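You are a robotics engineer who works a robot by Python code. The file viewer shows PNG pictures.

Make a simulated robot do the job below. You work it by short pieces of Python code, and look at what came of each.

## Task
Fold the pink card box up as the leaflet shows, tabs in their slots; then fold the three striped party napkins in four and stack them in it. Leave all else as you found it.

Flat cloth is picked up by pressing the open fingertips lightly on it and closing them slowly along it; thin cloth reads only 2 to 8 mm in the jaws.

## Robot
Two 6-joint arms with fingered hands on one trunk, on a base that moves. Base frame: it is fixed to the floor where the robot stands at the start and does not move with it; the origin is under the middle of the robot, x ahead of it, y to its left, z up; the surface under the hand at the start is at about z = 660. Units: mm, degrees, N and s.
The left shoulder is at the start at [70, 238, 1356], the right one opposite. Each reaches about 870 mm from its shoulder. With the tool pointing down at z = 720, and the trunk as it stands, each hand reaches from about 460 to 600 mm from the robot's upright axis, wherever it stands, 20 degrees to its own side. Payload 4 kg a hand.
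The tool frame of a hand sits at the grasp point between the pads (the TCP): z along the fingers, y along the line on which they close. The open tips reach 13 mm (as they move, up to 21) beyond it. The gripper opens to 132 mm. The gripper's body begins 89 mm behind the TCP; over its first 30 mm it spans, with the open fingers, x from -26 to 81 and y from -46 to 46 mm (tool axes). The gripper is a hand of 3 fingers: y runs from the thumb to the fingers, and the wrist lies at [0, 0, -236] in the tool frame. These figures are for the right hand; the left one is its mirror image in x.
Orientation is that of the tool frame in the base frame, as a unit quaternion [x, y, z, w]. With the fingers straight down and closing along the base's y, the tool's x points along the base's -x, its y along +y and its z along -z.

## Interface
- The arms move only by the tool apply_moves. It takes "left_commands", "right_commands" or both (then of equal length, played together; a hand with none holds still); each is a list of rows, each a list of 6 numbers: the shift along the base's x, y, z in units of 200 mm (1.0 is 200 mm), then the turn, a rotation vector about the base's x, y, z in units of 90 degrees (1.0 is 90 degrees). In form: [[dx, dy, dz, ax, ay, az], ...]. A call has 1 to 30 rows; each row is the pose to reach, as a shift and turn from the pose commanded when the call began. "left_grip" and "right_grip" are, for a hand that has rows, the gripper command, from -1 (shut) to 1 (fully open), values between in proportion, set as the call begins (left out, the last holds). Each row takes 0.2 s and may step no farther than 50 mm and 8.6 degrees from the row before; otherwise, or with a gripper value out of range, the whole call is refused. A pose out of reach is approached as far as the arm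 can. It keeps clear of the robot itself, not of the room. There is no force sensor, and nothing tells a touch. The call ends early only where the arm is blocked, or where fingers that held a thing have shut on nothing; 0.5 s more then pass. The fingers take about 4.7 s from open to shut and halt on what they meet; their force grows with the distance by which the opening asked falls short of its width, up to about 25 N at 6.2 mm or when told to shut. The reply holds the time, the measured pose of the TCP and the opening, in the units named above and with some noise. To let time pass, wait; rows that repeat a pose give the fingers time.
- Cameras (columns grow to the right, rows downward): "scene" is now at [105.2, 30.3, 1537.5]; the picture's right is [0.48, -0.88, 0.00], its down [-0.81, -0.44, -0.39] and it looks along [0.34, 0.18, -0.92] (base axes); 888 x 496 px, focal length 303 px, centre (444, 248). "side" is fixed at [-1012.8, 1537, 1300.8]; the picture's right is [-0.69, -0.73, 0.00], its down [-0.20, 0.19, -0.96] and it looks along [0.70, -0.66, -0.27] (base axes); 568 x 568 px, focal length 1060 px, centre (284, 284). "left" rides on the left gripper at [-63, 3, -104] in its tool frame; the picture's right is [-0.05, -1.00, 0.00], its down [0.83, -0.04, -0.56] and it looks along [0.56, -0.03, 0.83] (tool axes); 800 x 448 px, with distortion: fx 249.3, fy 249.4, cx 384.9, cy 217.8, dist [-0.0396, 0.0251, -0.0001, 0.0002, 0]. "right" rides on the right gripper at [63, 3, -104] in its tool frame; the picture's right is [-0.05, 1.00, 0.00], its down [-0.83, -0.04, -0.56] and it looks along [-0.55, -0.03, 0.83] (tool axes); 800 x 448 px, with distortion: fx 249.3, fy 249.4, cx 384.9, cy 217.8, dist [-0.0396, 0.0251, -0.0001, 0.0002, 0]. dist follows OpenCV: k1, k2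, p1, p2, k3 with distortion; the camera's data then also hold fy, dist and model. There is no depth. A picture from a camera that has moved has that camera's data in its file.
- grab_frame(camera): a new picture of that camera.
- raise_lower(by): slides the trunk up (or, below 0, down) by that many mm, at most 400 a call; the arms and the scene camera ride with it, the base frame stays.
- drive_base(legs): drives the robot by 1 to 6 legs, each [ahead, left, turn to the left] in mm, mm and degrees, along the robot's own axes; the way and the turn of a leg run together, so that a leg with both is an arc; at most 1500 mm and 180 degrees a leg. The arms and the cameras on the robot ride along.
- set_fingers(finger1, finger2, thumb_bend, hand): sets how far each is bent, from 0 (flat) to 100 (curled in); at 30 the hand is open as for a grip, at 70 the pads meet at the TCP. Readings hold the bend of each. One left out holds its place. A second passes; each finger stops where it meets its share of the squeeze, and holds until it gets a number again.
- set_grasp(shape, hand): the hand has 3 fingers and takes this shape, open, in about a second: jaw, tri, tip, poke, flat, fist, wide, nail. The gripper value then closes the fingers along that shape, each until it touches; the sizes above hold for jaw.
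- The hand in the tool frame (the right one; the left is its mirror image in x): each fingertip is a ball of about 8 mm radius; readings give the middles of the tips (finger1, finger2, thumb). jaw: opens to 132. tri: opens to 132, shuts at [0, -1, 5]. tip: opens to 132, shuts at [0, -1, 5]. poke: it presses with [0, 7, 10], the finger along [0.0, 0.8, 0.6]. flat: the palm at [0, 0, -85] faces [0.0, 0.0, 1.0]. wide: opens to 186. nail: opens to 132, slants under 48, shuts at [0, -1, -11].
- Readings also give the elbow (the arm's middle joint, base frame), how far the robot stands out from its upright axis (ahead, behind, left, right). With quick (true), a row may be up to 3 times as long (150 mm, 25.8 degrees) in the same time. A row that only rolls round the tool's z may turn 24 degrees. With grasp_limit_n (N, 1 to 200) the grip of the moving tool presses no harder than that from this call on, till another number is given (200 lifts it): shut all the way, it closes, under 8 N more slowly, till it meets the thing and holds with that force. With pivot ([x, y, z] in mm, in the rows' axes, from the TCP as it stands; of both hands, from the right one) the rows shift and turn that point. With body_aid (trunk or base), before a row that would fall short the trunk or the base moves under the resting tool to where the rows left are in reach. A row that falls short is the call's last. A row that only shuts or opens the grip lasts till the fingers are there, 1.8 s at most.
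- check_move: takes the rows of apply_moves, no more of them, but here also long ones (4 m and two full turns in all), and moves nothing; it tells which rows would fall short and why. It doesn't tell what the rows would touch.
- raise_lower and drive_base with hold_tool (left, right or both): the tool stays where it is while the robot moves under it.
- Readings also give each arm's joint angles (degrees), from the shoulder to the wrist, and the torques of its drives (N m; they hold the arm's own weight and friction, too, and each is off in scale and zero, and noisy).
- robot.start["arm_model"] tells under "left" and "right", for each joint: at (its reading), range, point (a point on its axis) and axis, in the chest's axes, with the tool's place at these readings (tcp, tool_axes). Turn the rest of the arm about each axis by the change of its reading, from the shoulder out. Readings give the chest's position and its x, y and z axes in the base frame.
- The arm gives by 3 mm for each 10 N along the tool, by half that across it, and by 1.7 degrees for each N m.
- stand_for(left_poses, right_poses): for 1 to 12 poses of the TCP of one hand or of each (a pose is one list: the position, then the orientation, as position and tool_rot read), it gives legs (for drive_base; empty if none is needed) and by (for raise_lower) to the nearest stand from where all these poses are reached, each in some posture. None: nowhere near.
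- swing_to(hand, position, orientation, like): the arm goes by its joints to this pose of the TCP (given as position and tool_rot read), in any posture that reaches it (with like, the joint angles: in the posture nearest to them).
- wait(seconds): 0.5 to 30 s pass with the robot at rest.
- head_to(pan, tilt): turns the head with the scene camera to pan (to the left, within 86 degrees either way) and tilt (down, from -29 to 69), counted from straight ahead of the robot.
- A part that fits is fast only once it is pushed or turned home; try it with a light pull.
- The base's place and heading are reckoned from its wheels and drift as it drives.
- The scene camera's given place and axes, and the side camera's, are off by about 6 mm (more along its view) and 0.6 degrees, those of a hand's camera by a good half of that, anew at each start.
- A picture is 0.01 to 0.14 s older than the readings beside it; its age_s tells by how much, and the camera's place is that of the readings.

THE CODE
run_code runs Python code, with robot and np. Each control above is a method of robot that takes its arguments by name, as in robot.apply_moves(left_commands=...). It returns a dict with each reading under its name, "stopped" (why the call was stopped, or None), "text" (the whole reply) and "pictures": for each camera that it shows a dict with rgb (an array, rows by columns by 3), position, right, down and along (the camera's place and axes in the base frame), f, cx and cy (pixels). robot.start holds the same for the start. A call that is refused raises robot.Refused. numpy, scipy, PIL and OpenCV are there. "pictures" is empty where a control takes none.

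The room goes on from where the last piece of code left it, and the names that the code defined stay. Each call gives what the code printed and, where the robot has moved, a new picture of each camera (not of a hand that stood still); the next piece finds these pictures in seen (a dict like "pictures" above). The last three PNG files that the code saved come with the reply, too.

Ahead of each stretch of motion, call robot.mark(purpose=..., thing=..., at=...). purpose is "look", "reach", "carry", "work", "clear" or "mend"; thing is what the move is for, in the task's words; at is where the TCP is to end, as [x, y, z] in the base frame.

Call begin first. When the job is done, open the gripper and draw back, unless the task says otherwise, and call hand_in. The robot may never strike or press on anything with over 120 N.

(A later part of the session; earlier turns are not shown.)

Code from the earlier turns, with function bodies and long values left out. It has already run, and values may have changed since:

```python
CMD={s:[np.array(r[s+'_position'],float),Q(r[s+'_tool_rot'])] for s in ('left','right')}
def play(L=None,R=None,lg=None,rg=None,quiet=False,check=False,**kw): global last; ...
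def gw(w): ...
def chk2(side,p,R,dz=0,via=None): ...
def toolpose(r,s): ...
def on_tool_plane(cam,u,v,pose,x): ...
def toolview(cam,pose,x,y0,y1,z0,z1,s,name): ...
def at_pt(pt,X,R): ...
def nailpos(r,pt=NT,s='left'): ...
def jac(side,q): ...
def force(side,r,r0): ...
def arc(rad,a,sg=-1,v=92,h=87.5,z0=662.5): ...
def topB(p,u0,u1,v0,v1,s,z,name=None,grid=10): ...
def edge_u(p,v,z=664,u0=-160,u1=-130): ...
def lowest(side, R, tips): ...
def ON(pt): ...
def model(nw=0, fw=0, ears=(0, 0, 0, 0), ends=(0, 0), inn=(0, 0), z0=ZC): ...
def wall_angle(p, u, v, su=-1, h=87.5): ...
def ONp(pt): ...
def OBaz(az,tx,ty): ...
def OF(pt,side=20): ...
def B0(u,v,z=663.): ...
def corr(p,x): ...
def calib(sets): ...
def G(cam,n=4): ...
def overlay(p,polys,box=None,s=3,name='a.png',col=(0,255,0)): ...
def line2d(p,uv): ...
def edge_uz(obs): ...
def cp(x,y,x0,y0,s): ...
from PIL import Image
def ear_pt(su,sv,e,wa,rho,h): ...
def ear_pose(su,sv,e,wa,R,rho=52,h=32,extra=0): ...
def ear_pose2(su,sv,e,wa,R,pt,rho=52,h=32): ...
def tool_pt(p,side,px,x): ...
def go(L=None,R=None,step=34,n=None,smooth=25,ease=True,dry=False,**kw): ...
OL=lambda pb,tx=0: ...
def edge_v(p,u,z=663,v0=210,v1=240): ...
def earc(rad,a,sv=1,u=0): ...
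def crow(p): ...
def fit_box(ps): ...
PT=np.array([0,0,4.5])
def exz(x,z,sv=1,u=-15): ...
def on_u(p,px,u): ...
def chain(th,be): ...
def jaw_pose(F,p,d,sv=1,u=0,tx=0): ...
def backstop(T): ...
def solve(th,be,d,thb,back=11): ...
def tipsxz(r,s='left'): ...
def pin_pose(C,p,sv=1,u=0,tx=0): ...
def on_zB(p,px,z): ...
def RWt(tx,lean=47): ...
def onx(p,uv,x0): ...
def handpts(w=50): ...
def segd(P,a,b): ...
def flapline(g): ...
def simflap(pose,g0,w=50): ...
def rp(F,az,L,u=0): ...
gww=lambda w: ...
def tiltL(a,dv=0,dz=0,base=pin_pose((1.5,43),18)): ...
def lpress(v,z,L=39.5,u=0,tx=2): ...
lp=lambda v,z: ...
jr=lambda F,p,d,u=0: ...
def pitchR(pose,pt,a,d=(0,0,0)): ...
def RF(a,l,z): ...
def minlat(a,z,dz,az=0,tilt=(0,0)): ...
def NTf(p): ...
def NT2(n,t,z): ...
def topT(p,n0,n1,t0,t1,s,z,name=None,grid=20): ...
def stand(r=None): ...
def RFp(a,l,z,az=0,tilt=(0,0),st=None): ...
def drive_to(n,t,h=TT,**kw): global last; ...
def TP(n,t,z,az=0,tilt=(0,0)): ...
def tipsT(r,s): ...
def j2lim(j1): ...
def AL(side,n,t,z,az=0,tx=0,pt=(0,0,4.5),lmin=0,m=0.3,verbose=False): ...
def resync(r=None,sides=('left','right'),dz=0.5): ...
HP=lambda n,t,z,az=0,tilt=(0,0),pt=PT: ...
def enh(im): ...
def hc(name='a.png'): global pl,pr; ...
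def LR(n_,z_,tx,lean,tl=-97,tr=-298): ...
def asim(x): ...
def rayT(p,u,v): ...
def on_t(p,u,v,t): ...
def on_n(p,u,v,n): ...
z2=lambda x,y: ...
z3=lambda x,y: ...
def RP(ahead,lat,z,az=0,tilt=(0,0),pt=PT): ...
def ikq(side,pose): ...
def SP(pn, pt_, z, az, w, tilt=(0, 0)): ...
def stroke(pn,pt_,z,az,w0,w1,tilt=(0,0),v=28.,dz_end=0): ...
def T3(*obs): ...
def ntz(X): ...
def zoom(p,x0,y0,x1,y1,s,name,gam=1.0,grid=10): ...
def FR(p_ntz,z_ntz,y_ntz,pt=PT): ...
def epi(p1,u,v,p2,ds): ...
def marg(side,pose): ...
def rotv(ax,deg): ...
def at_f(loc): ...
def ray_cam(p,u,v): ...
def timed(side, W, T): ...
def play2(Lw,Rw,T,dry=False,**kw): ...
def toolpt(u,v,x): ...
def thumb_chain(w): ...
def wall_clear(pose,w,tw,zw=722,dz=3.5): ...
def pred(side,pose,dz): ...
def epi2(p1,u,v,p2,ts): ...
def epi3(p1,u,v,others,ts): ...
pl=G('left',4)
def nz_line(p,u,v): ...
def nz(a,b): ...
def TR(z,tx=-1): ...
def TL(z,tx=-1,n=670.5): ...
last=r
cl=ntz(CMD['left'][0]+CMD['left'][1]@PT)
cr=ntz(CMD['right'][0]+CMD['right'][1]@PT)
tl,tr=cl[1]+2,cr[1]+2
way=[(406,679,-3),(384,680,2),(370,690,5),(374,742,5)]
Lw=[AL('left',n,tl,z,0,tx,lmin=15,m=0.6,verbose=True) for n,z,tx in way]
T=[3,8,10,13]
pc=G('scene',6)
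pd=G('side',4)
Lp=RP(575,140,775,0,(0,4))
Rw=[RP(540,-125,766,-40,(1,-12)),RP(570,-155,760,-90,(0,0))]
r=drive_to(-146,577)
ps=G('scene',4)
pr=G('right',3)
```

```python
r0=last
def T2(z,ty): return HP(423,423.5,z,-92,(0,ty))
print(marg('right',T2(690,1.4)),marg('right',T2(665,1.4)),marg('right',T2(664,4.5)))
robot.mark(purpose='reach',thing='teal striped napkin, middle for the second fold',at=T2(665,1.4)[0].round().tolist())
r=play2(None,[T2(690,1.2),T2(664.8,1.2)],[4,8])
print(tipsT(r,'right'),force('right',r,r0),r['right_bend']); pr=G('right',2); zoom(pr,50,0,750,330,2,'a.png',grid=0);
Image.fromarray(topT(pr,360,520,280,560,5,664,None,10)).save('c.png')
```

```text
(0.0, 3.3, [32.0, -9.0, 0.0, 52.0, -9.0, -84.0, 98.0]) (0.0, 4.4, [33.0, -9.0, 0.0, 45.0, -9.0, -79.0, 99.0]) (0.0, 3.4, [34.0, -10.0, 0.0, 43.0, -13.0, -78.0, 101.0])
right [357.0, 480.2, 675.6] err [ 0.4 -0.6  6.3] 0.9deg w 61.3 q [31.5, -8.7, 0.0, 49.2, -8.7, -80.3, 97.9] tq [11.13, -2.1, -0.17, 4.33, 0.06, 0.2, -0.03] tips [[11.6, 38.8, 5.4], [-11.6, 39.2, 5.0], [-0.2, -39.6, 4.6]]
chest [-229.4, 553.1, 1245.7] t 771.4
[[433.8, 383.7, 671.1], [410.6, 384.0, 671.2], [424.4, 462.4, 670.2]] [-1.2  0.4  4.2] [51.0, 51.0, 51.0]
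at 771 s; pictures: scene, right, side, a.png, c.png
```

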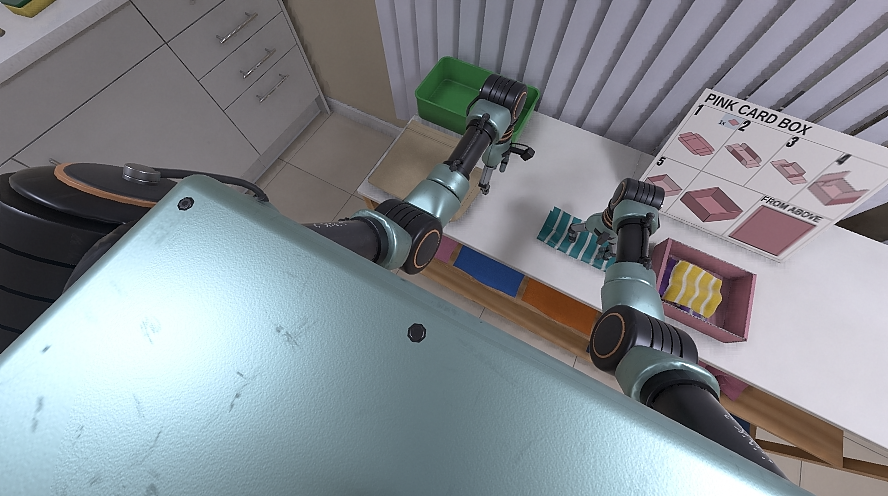

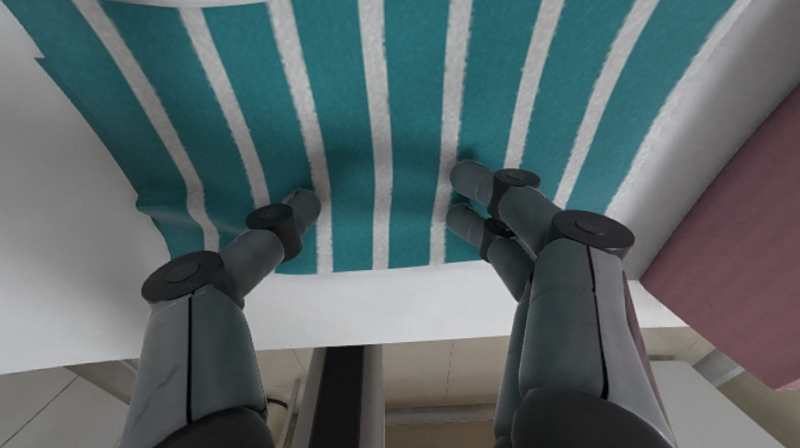

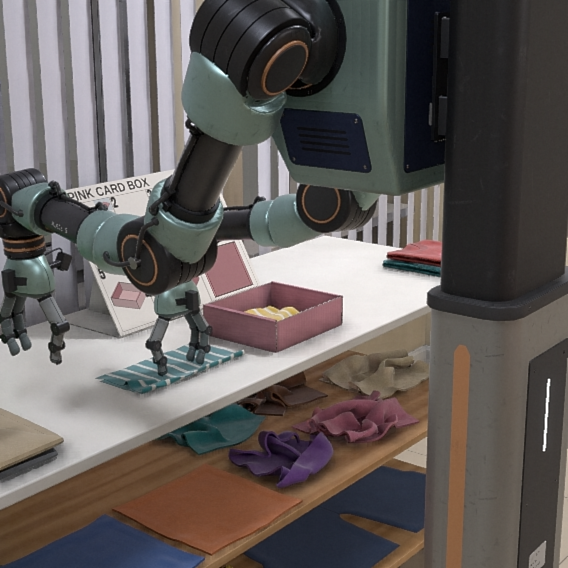

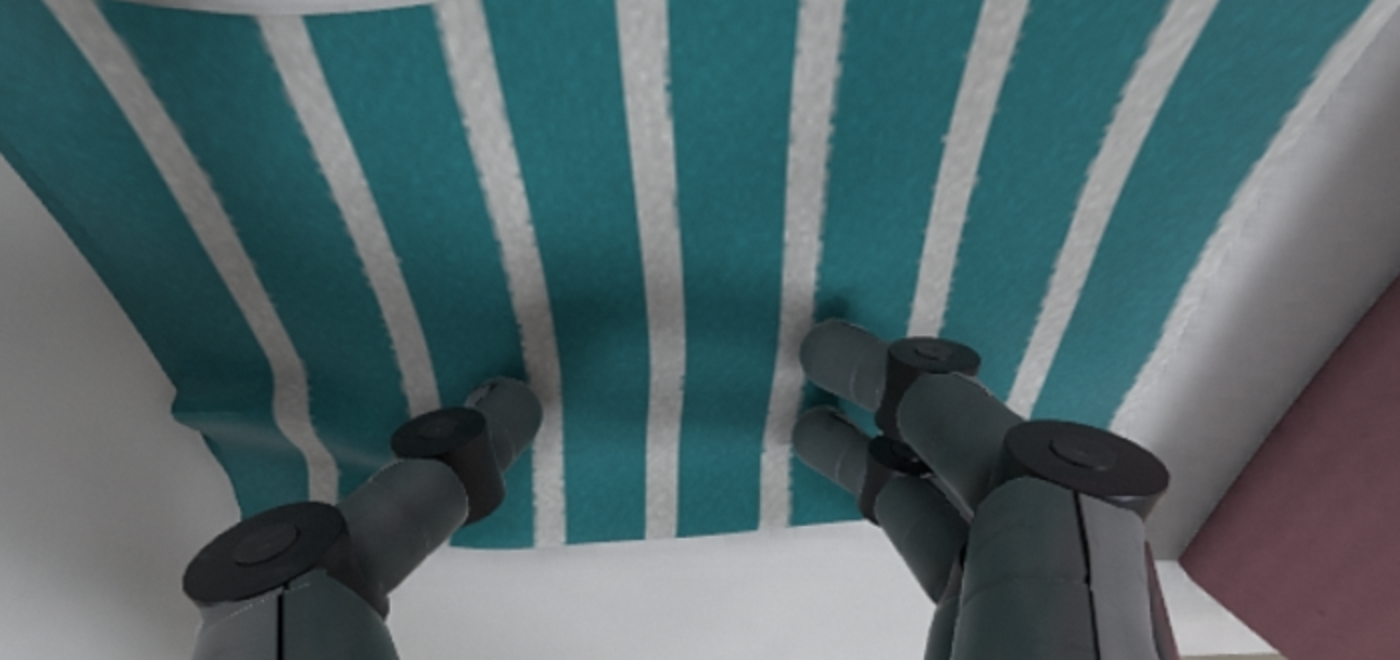

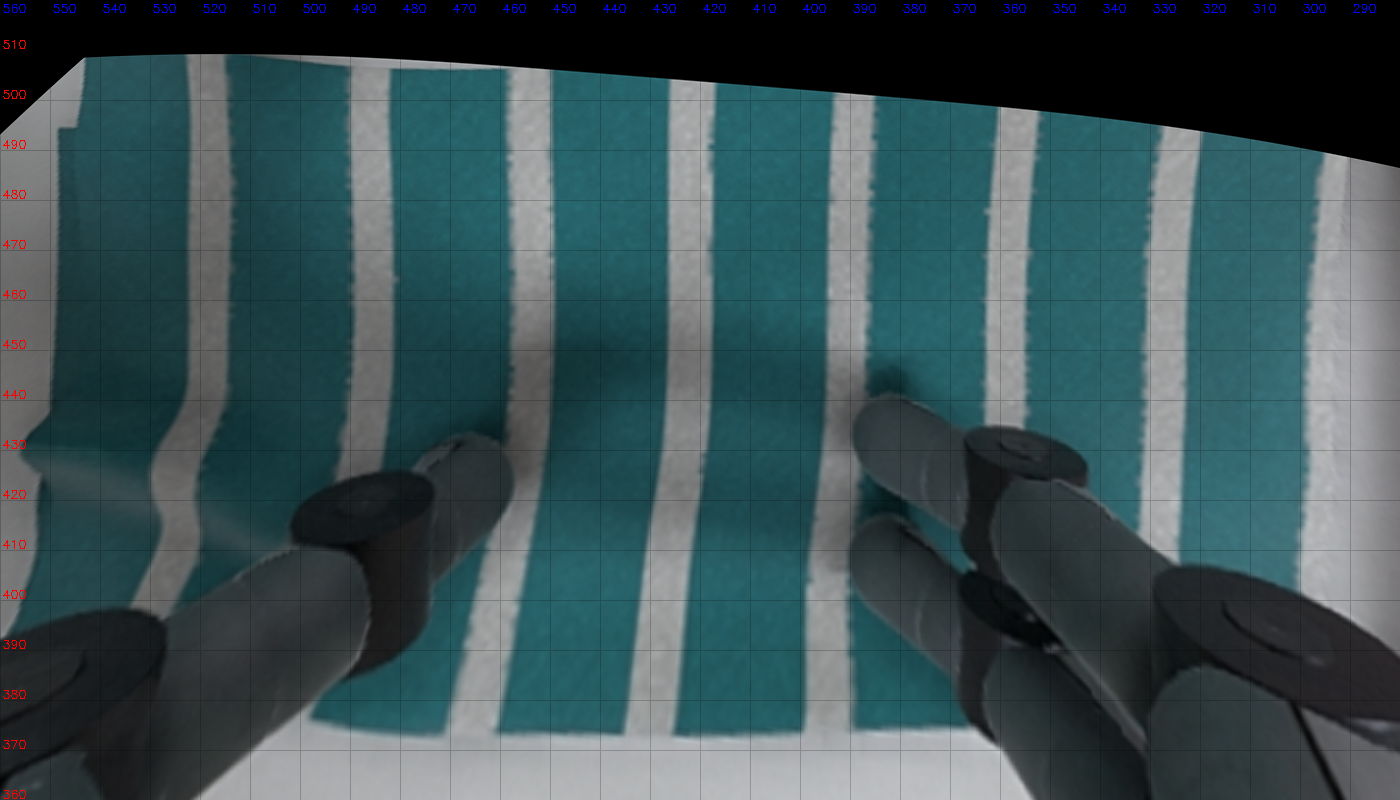

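```python
ps=G('scene',4)
Image.fromarray(ps['rgb']).resize((1776,992),Image.BICUBIC).save('a.png')
im=topT(ps,300,580,20,600,2,663,None,20)
Image.fromarray(im).save('b.png')
pr=G('right',3)
Image.fromarray(pr['rgb']).resize((1600,896),Image.BICUBIC).save('c.png')
print(force('right',last,r0), tipsT(last,'right'))
print(PT)
```

```text
[-1.2  0.4  4.2] [[433.8, 383.7, 671.1], [410.6, 384.0, 671.2], [424.4, 462.4, 670.2]]
[0.  0.  4.5]
at 771 s; pictures: a.png, b.png, c.png
```

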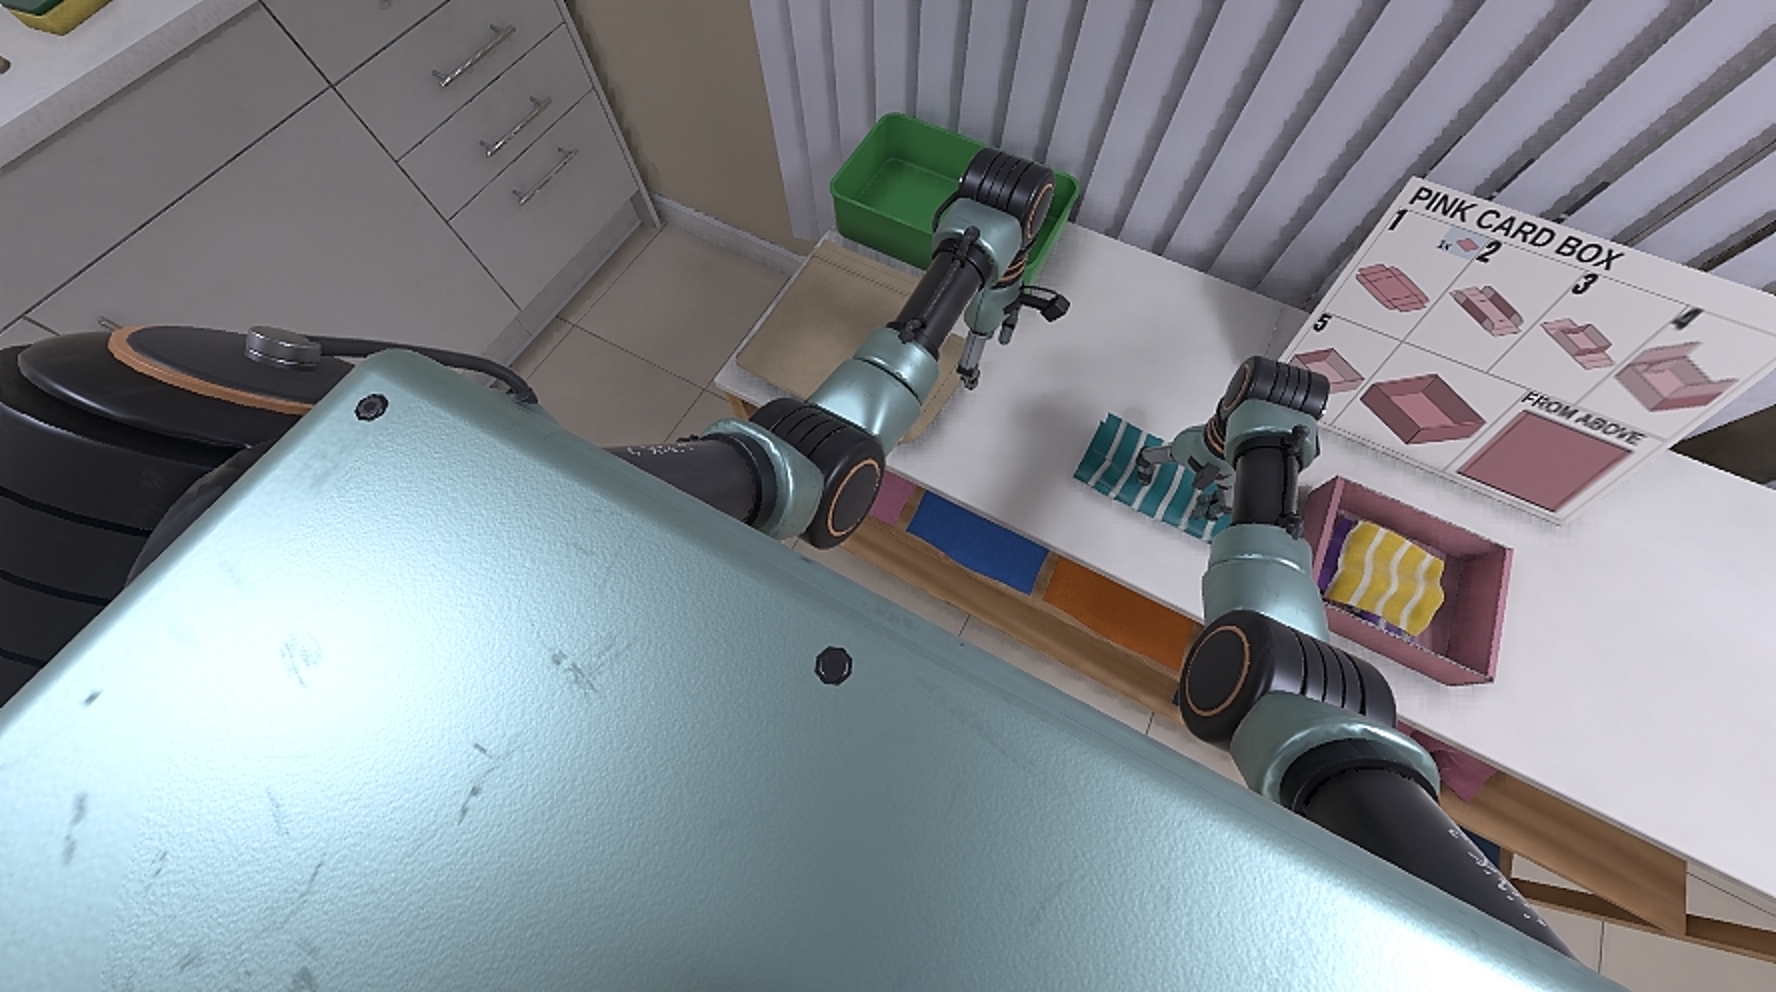

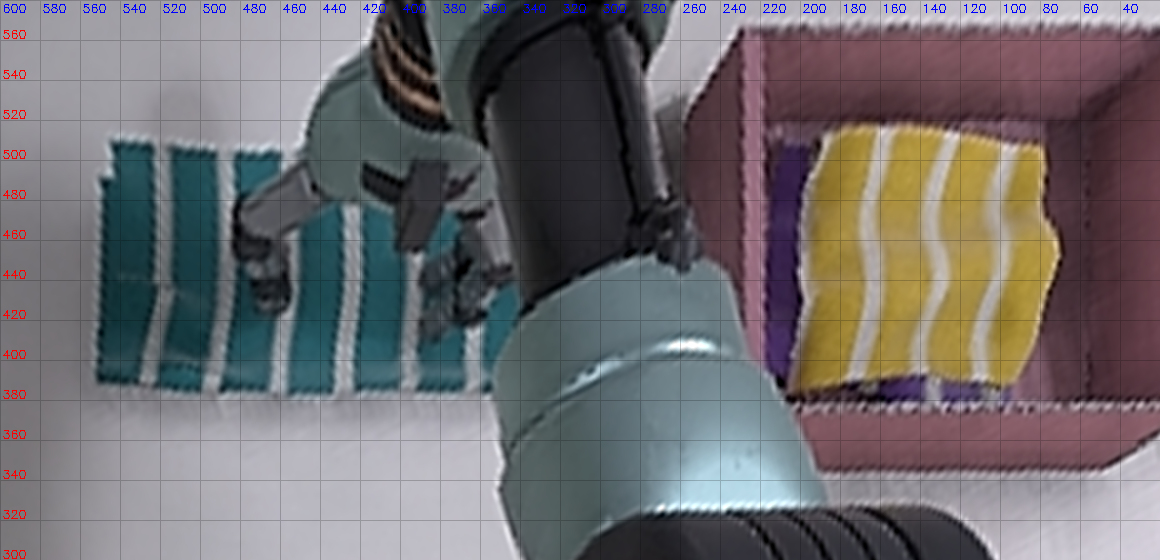

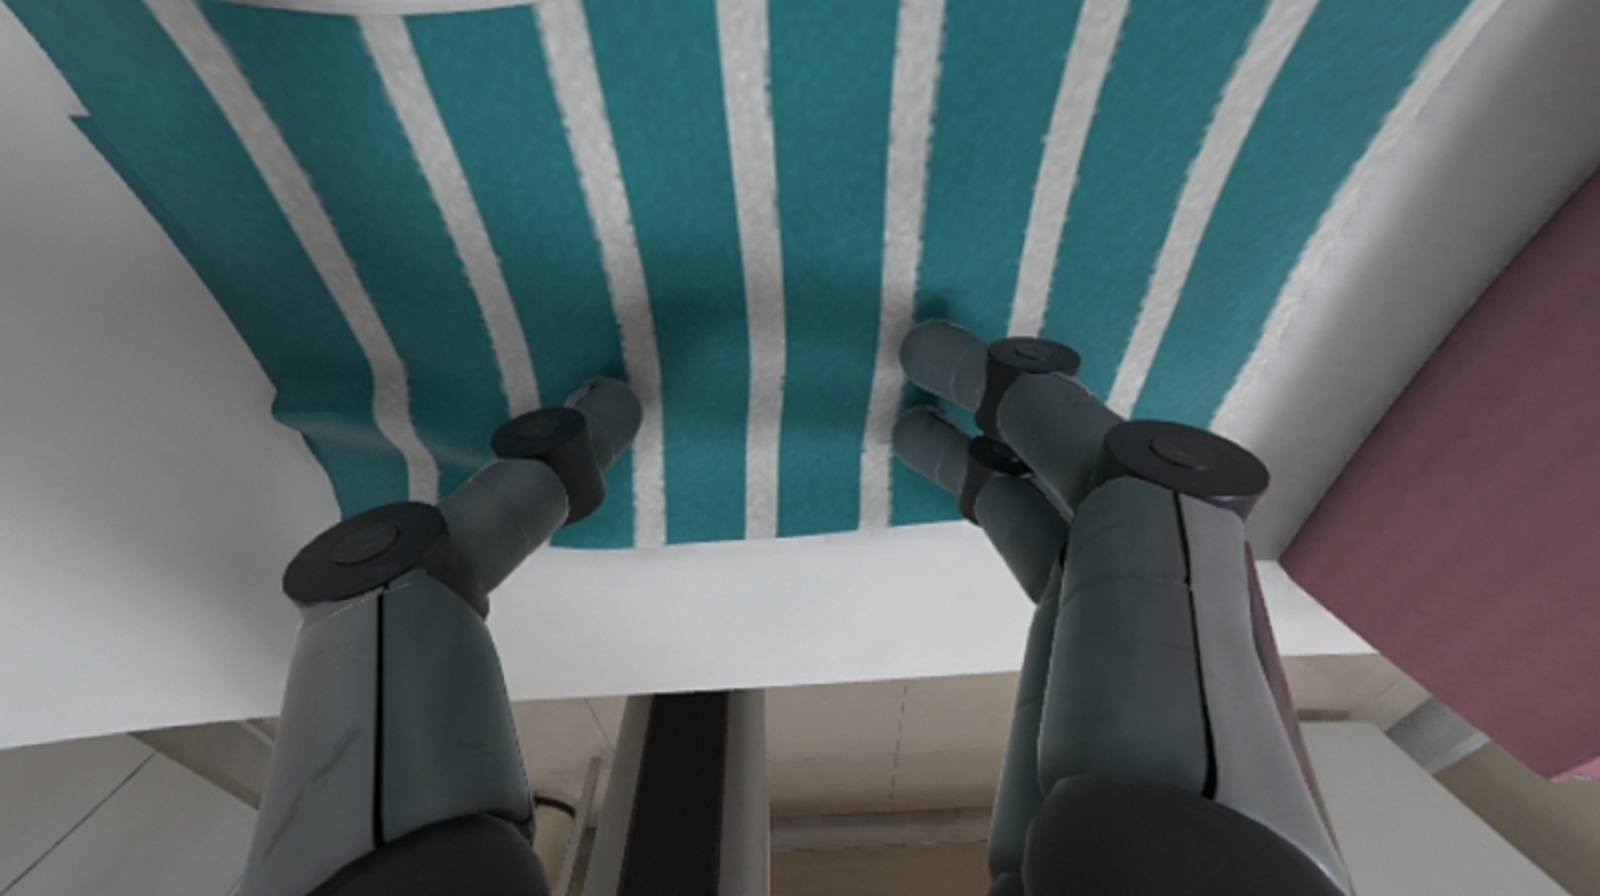

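```python
robot.mark(purpose='work',thing='teal striped napkin',at=T2(663.2,1.0)[0].round().tolist())
r=play(R=[T2(663.2,1.0)],quiet=True)
print(force('right',r,r0),tipsT(r,'right'),r['right_bend'],r['right_fingertips'])
def rc(name='a.png'):
    global pr
    pr=G('right',3); Image.fromarray(pr['rgb'][0:330,0:800]).resize((1600,660),Image.BICUBIC).save(name)
rc()
```

```text
[-2.6  0.6  6.8] [[434.3, 383.9, 671.2], [411.1, 384.2, 671.2], [424.9, 462.6, 670.6]] [51.0, 51.0, 52.0] [[11.6, 38.8, 5.4], [-11.6, 39.2, 5.0], [-0.2, -39.6, 4.6]]
at 772 s; pictures: scene, side, a.png
```

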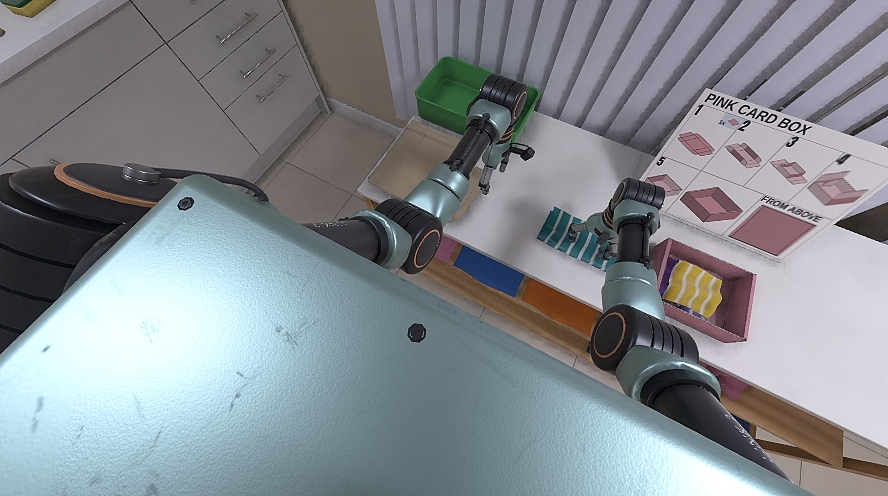

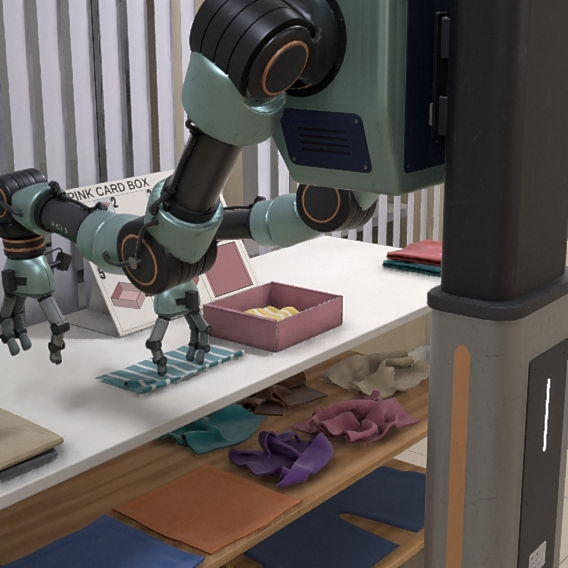

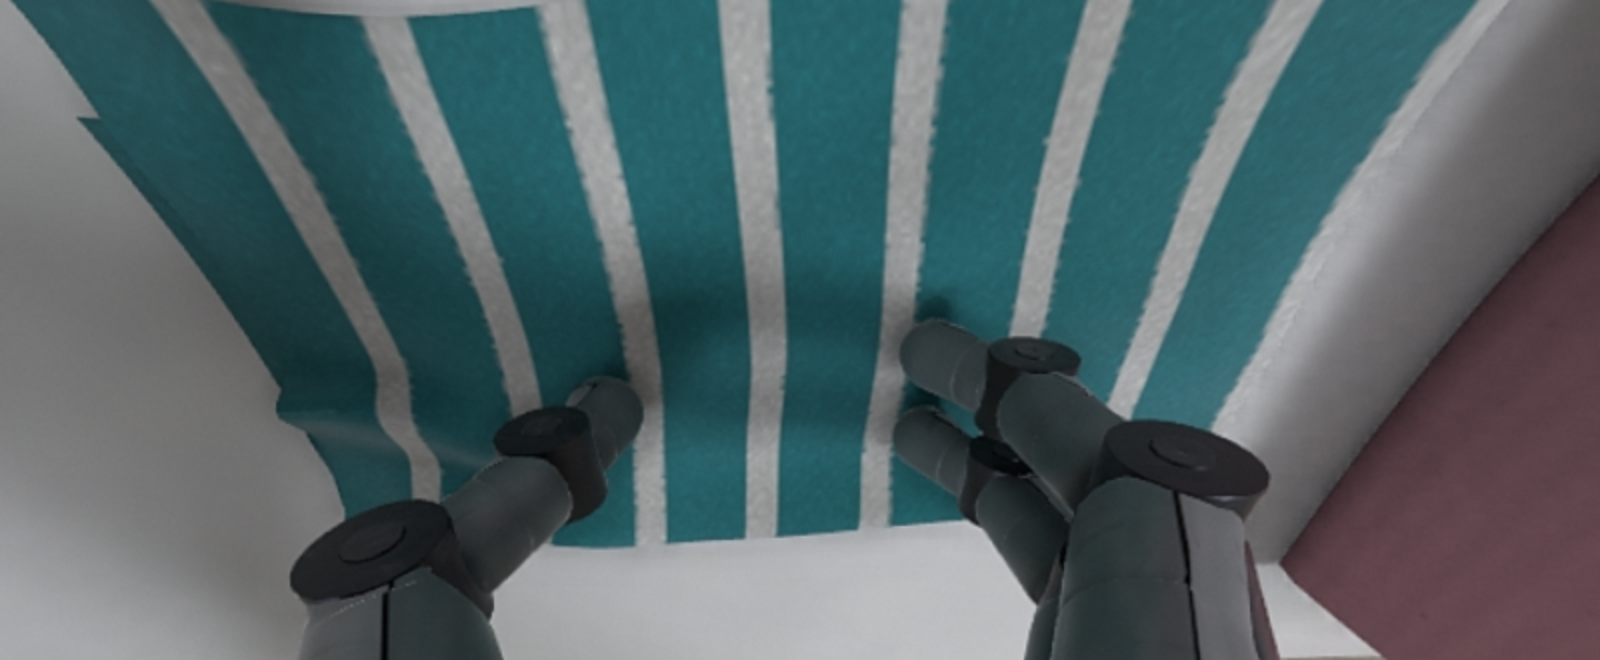

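```python
robot.mark(purpose='work',thing='teal striped napkin',at=T2(662.8,1.3)[0].round().tolist())
r=play(R=[T2(663.0,1.1),T2(662.8,1.3)],rg=gww(44),grasp_limit_n=10,quiet=True)
print(force('right',r,r0),tipsT(r,'right'),r['right_bend'],r['right_fingertips'],r['right_width'])
rc()
```

```text
[-0.8  1.7  7.5] [[436.3, 393.2, 671.3], [412.0, 392.5, 670.8], [425.6, 458.6, 671.2]] [56.0, 55.0, 55.0] [[12.6, 30.6, 5.1], [-11.6, 32.0, 5.2], [0.0, -34.4, 4.0]] 48.9
at 773 s; pictures: scene, right, side, a.png
```

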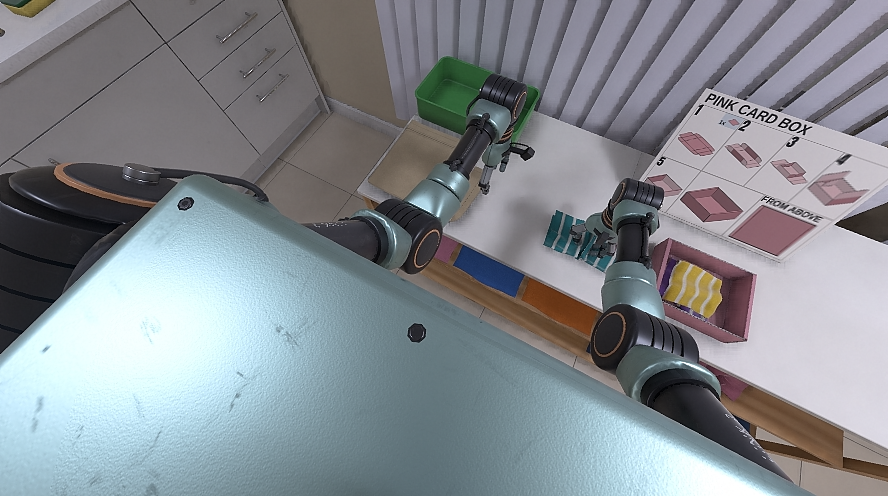

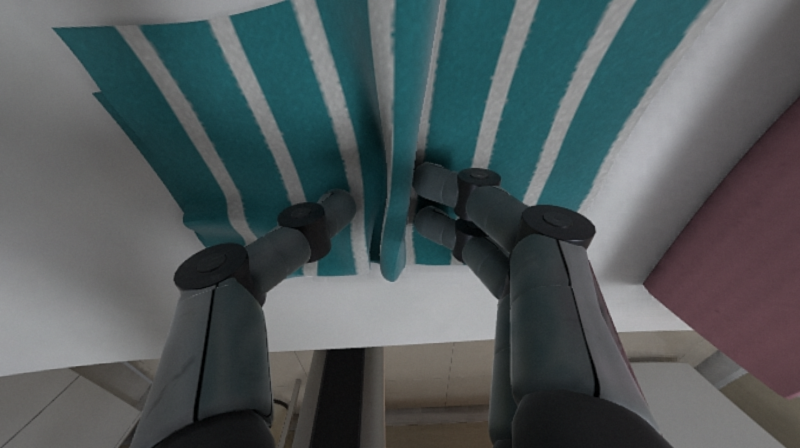

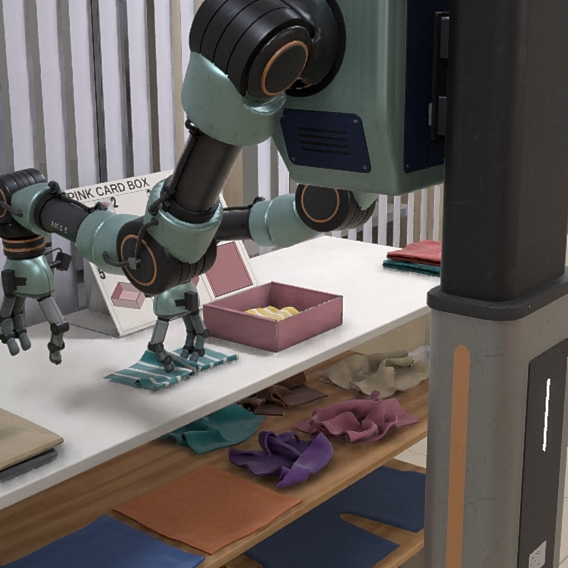

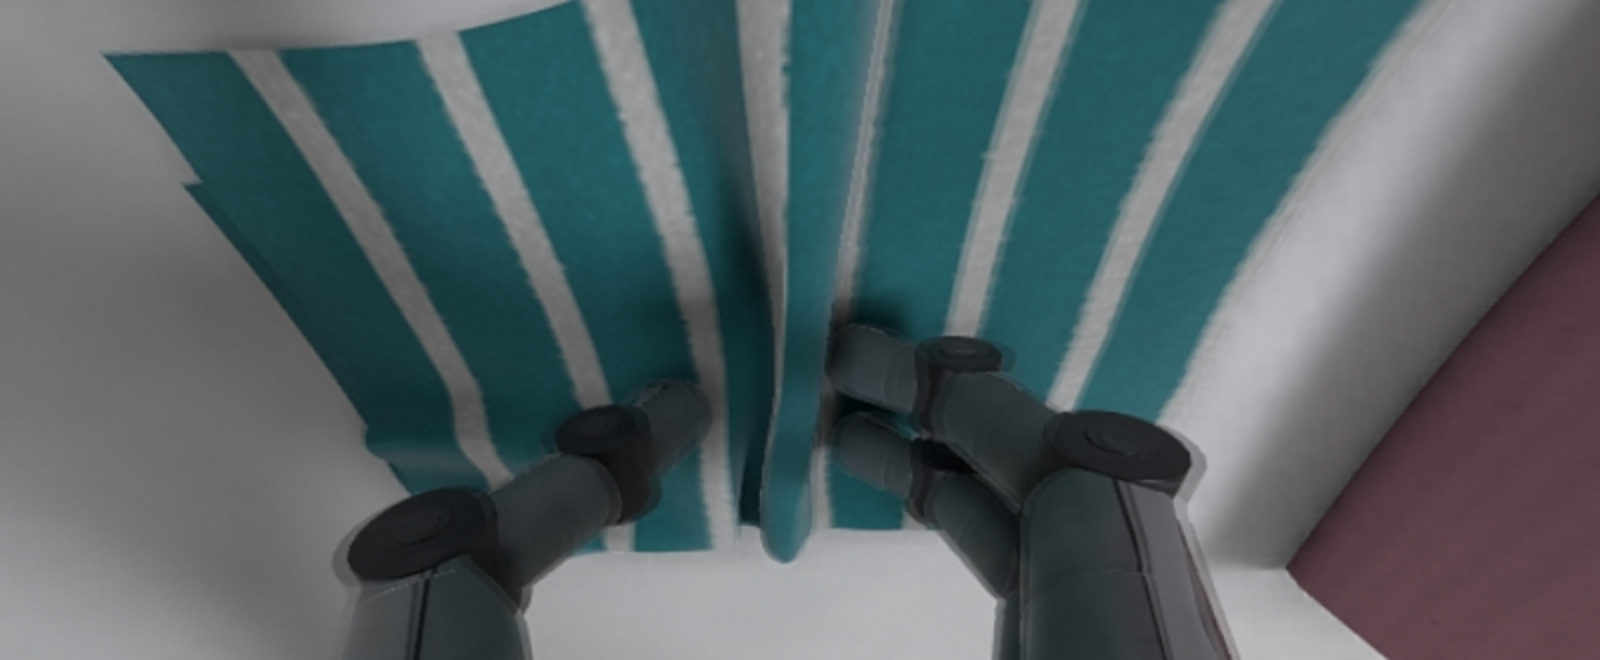

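```python
r=robot.grab_frame(camera='right')
print(force('right',r,r0),tipsT(r,'right'),r['right_bend'],r['right_fingertips'],r['right_width'])
rc()
im=topT(pr,340,560,260,600,3,664,None,20); Image.fromarray(im).save('b.png')
```

```text
Traceback (most recent call last):
  File "code353", line 2, in <module>
    print(force('right',r,r0),tipsT(r,'right'),r['right_bend'],r['right_fingertips'],r['right_width'])
          ~~~~~^^^^^^^^^^^^^^
  File "code18", line 10, in force
    J=jac(side,r[side+'_joint angles'])[:3][:,IDX]; d=(np.array(r[side+'_joint torques'])-r0[side+'_joint torques'])[IDX]
               ~^^^^^^^^^^^^^^^^^^^^^^
KeyError: 'right_joint angles'
at 773 s; pictures: none, as the robot has not moved
```

```python
print([k for k in r])
rc()
im=topT(pr,340,560,260,600,3,664,None,20); Image.fromarray(im).save('b.png')
```

```text
['stopped', 'text', 'taken', 'pictures']
at 773 s; pictures: a.png, b.png
```

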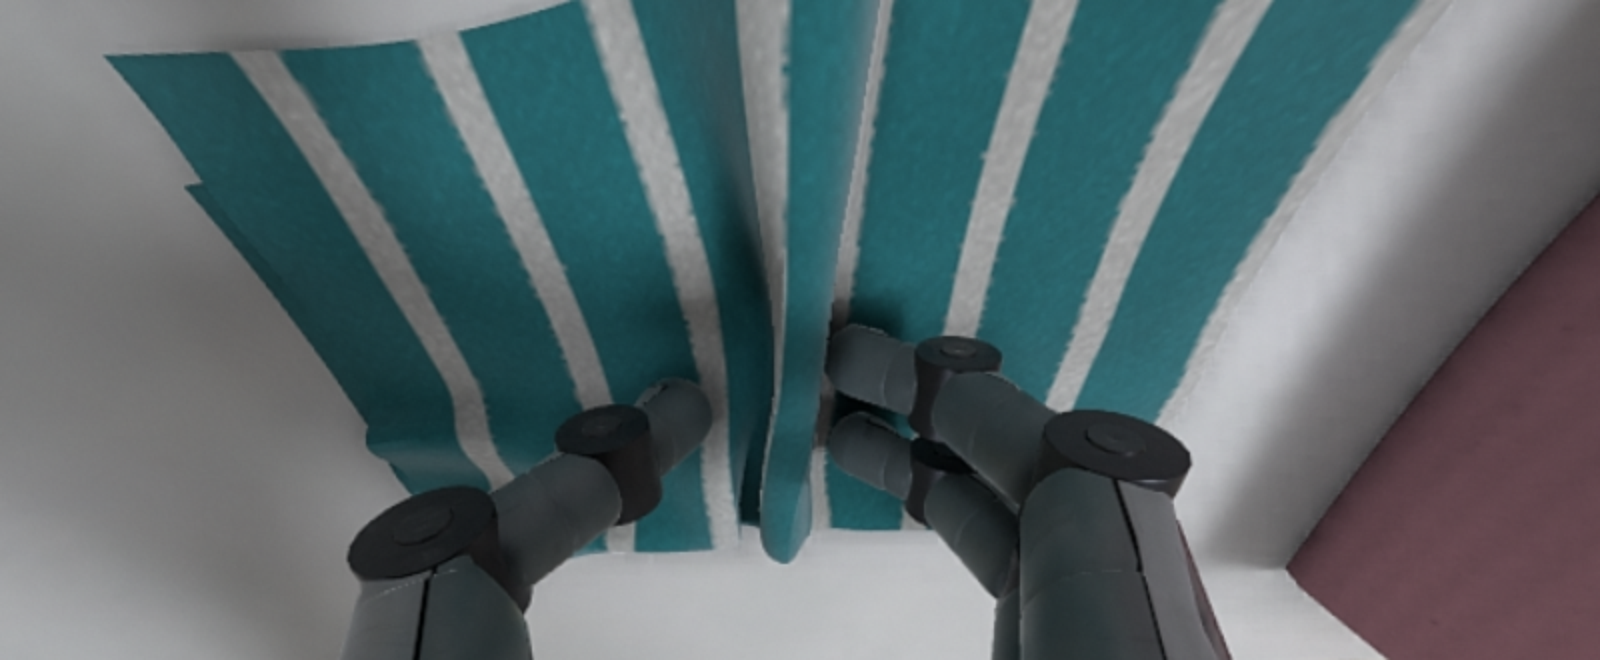

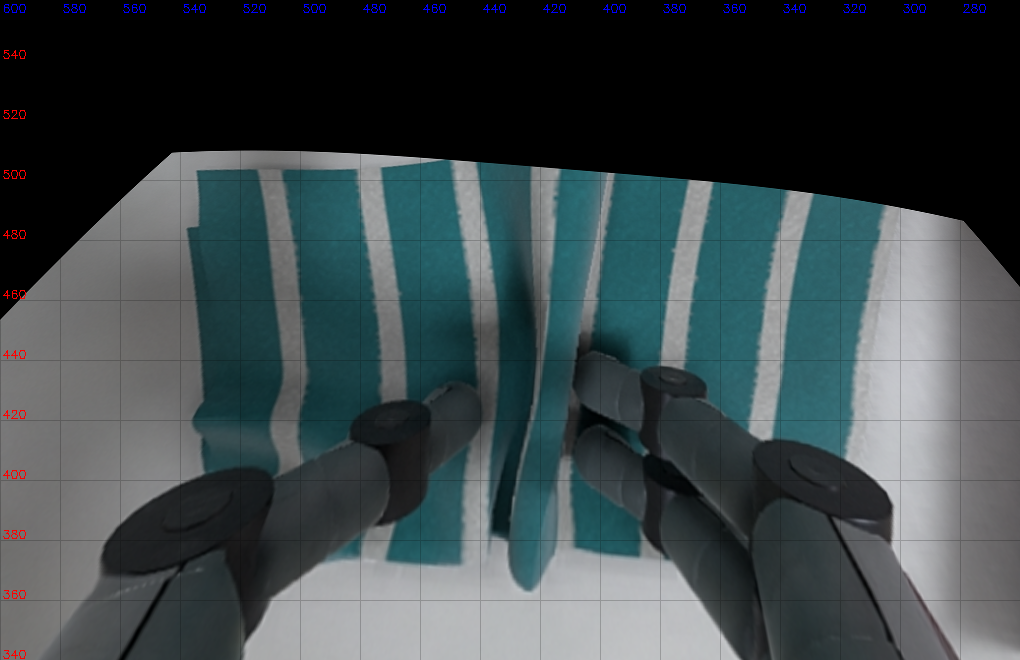

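```python
robot.mark(purpose='work',thing='teal striped napkin',at=T2(662.6,3)[0].round().tolist())
r=play(R=[T2(662.8,1.6),T2(662.7,2.0),T2(662.7,2.4),T2(662.6,2.8),T2(662.6,3)],rg=gww(22),grasp_limit_n=10,quiet=True)
print(force('right',r,r0),tipsT(r,'right'),r['right_bend'],r['right_fingertips'],r['right_width'])
rc()
im=topT(pr,340,560,260,600,3,664,None,20); Image.fromarray(im).save('b.png')
```

```text
[-0.5  0.2  4.6] [[435.1, 409.0, 670.2], [411.5, 409.1, 670.2], [423.6, 436.1, 672.8]] [68.0, 67.0, 65.0] [[11.8, 13.4, 4.6], [-11.7, 14.0, 4.3], [-0.5, -13.2, 0.6]] 17.8
at 775 s; pictures: scene, right, side, a.png, b.png
```

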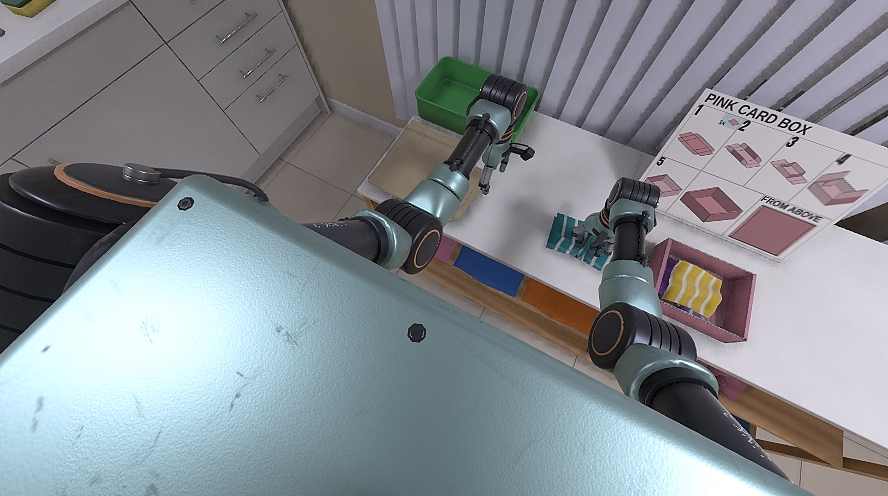

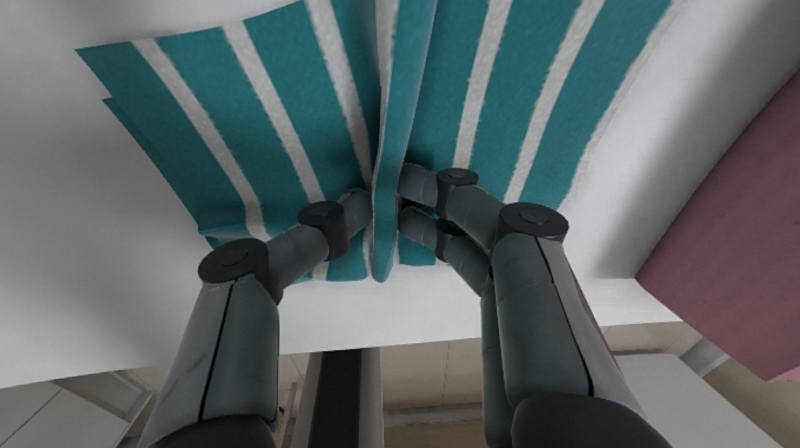

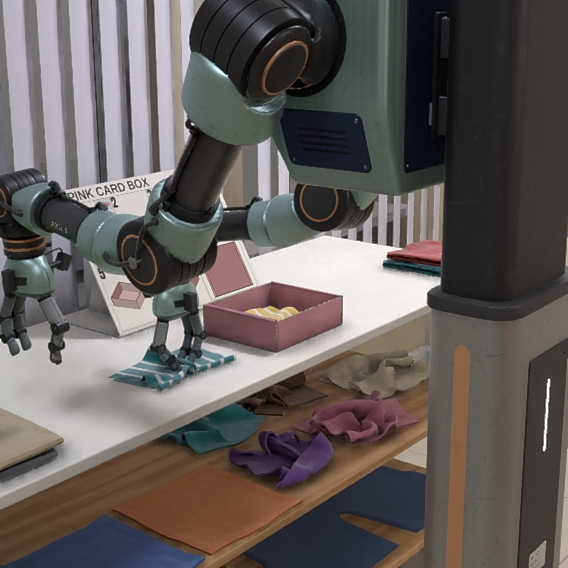

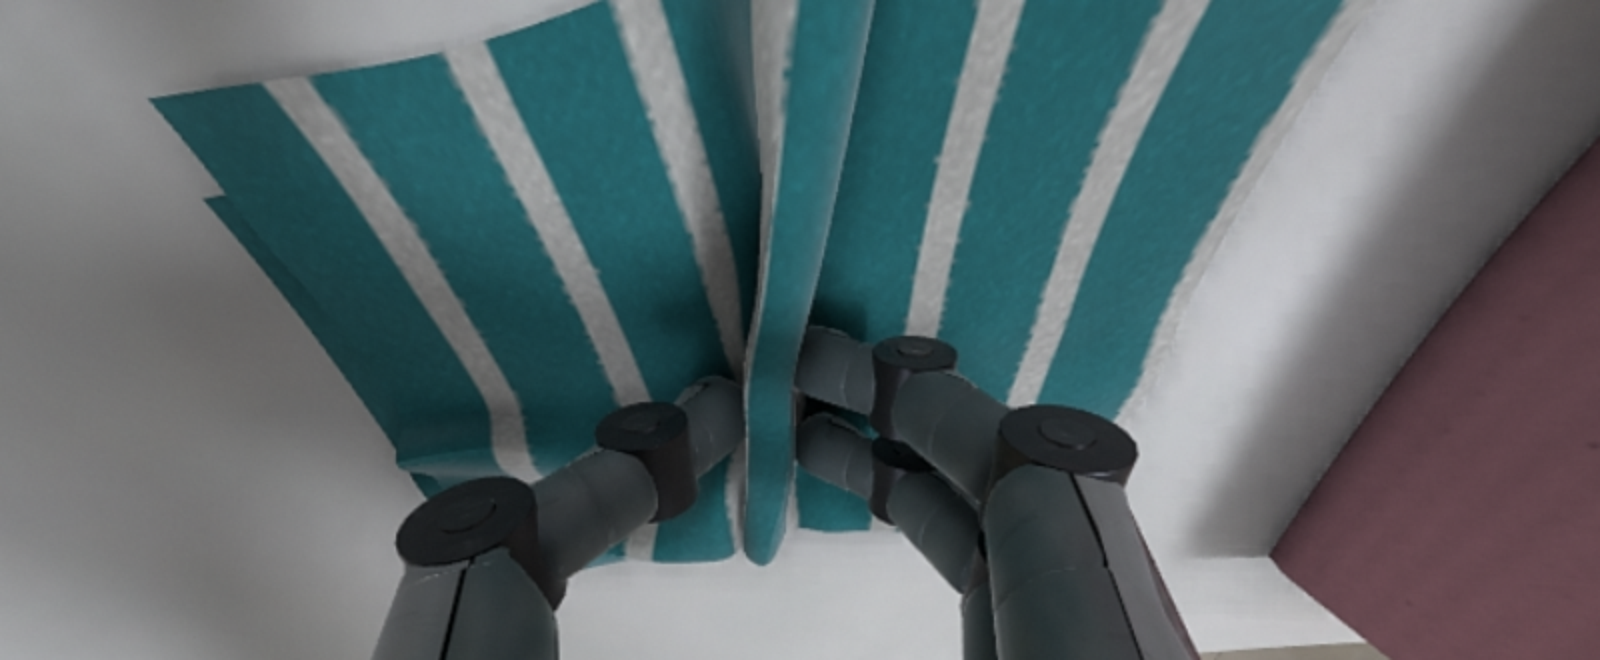

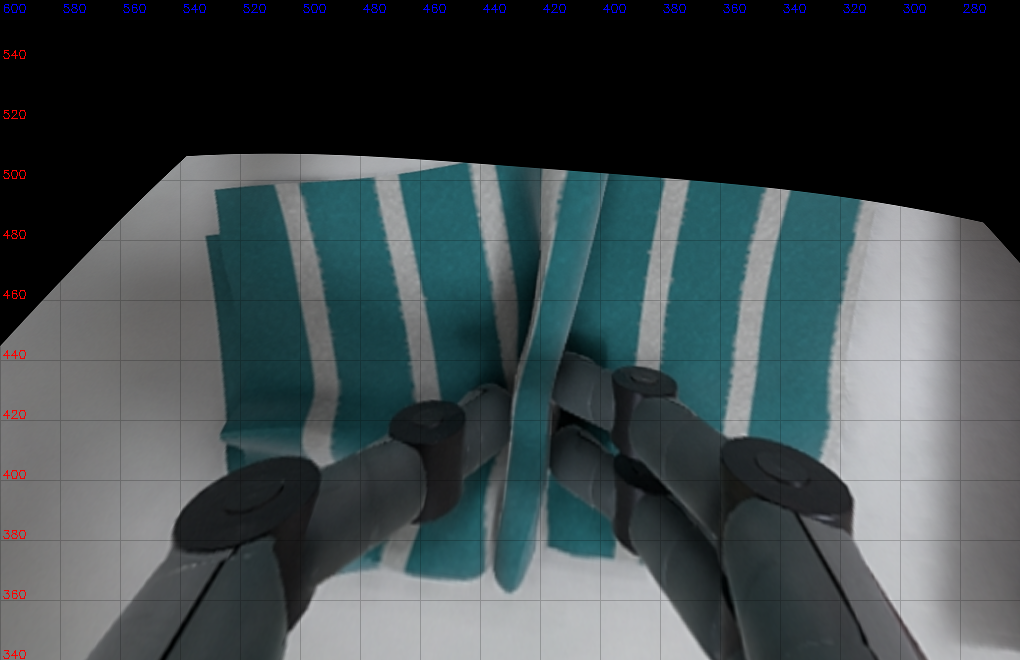

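```python
robot.mark(purpose='work',thing='teal striped napkin',at=T2(663.2,4)[0].round().tolist())
r=play(R=[T2(662.7,3.3),T2(662.9,3.7),T2(663.2,4),T2(663.4,4)],rg=-1,grasp_limit_n=10,quiet=True)
print(force('right',r,r0),tipsT(r,'right'),r['right_bend'],r['right_fingertips'],r['right_width'])
rc()
ps=G('scene',4)
im=topT(ps,300,580,20,300,3,722,None,20); Image.fromarray(im).save('b.png')
```

```text
[-0.4 -0.9  2.8] [[435.5, 413.5, 670.0], [411.0, 414.4, 671.0], [423.8, 431.3, 672.4]] [70.0, 70.0, 68.0] [[12.3, 8.9, 4.6], [-12.2, 8.9, 3.1], [0.1, -8.3, 0.7]] 9.7
at 776 s; pictures: scene, right, side, a.png, b.png
```

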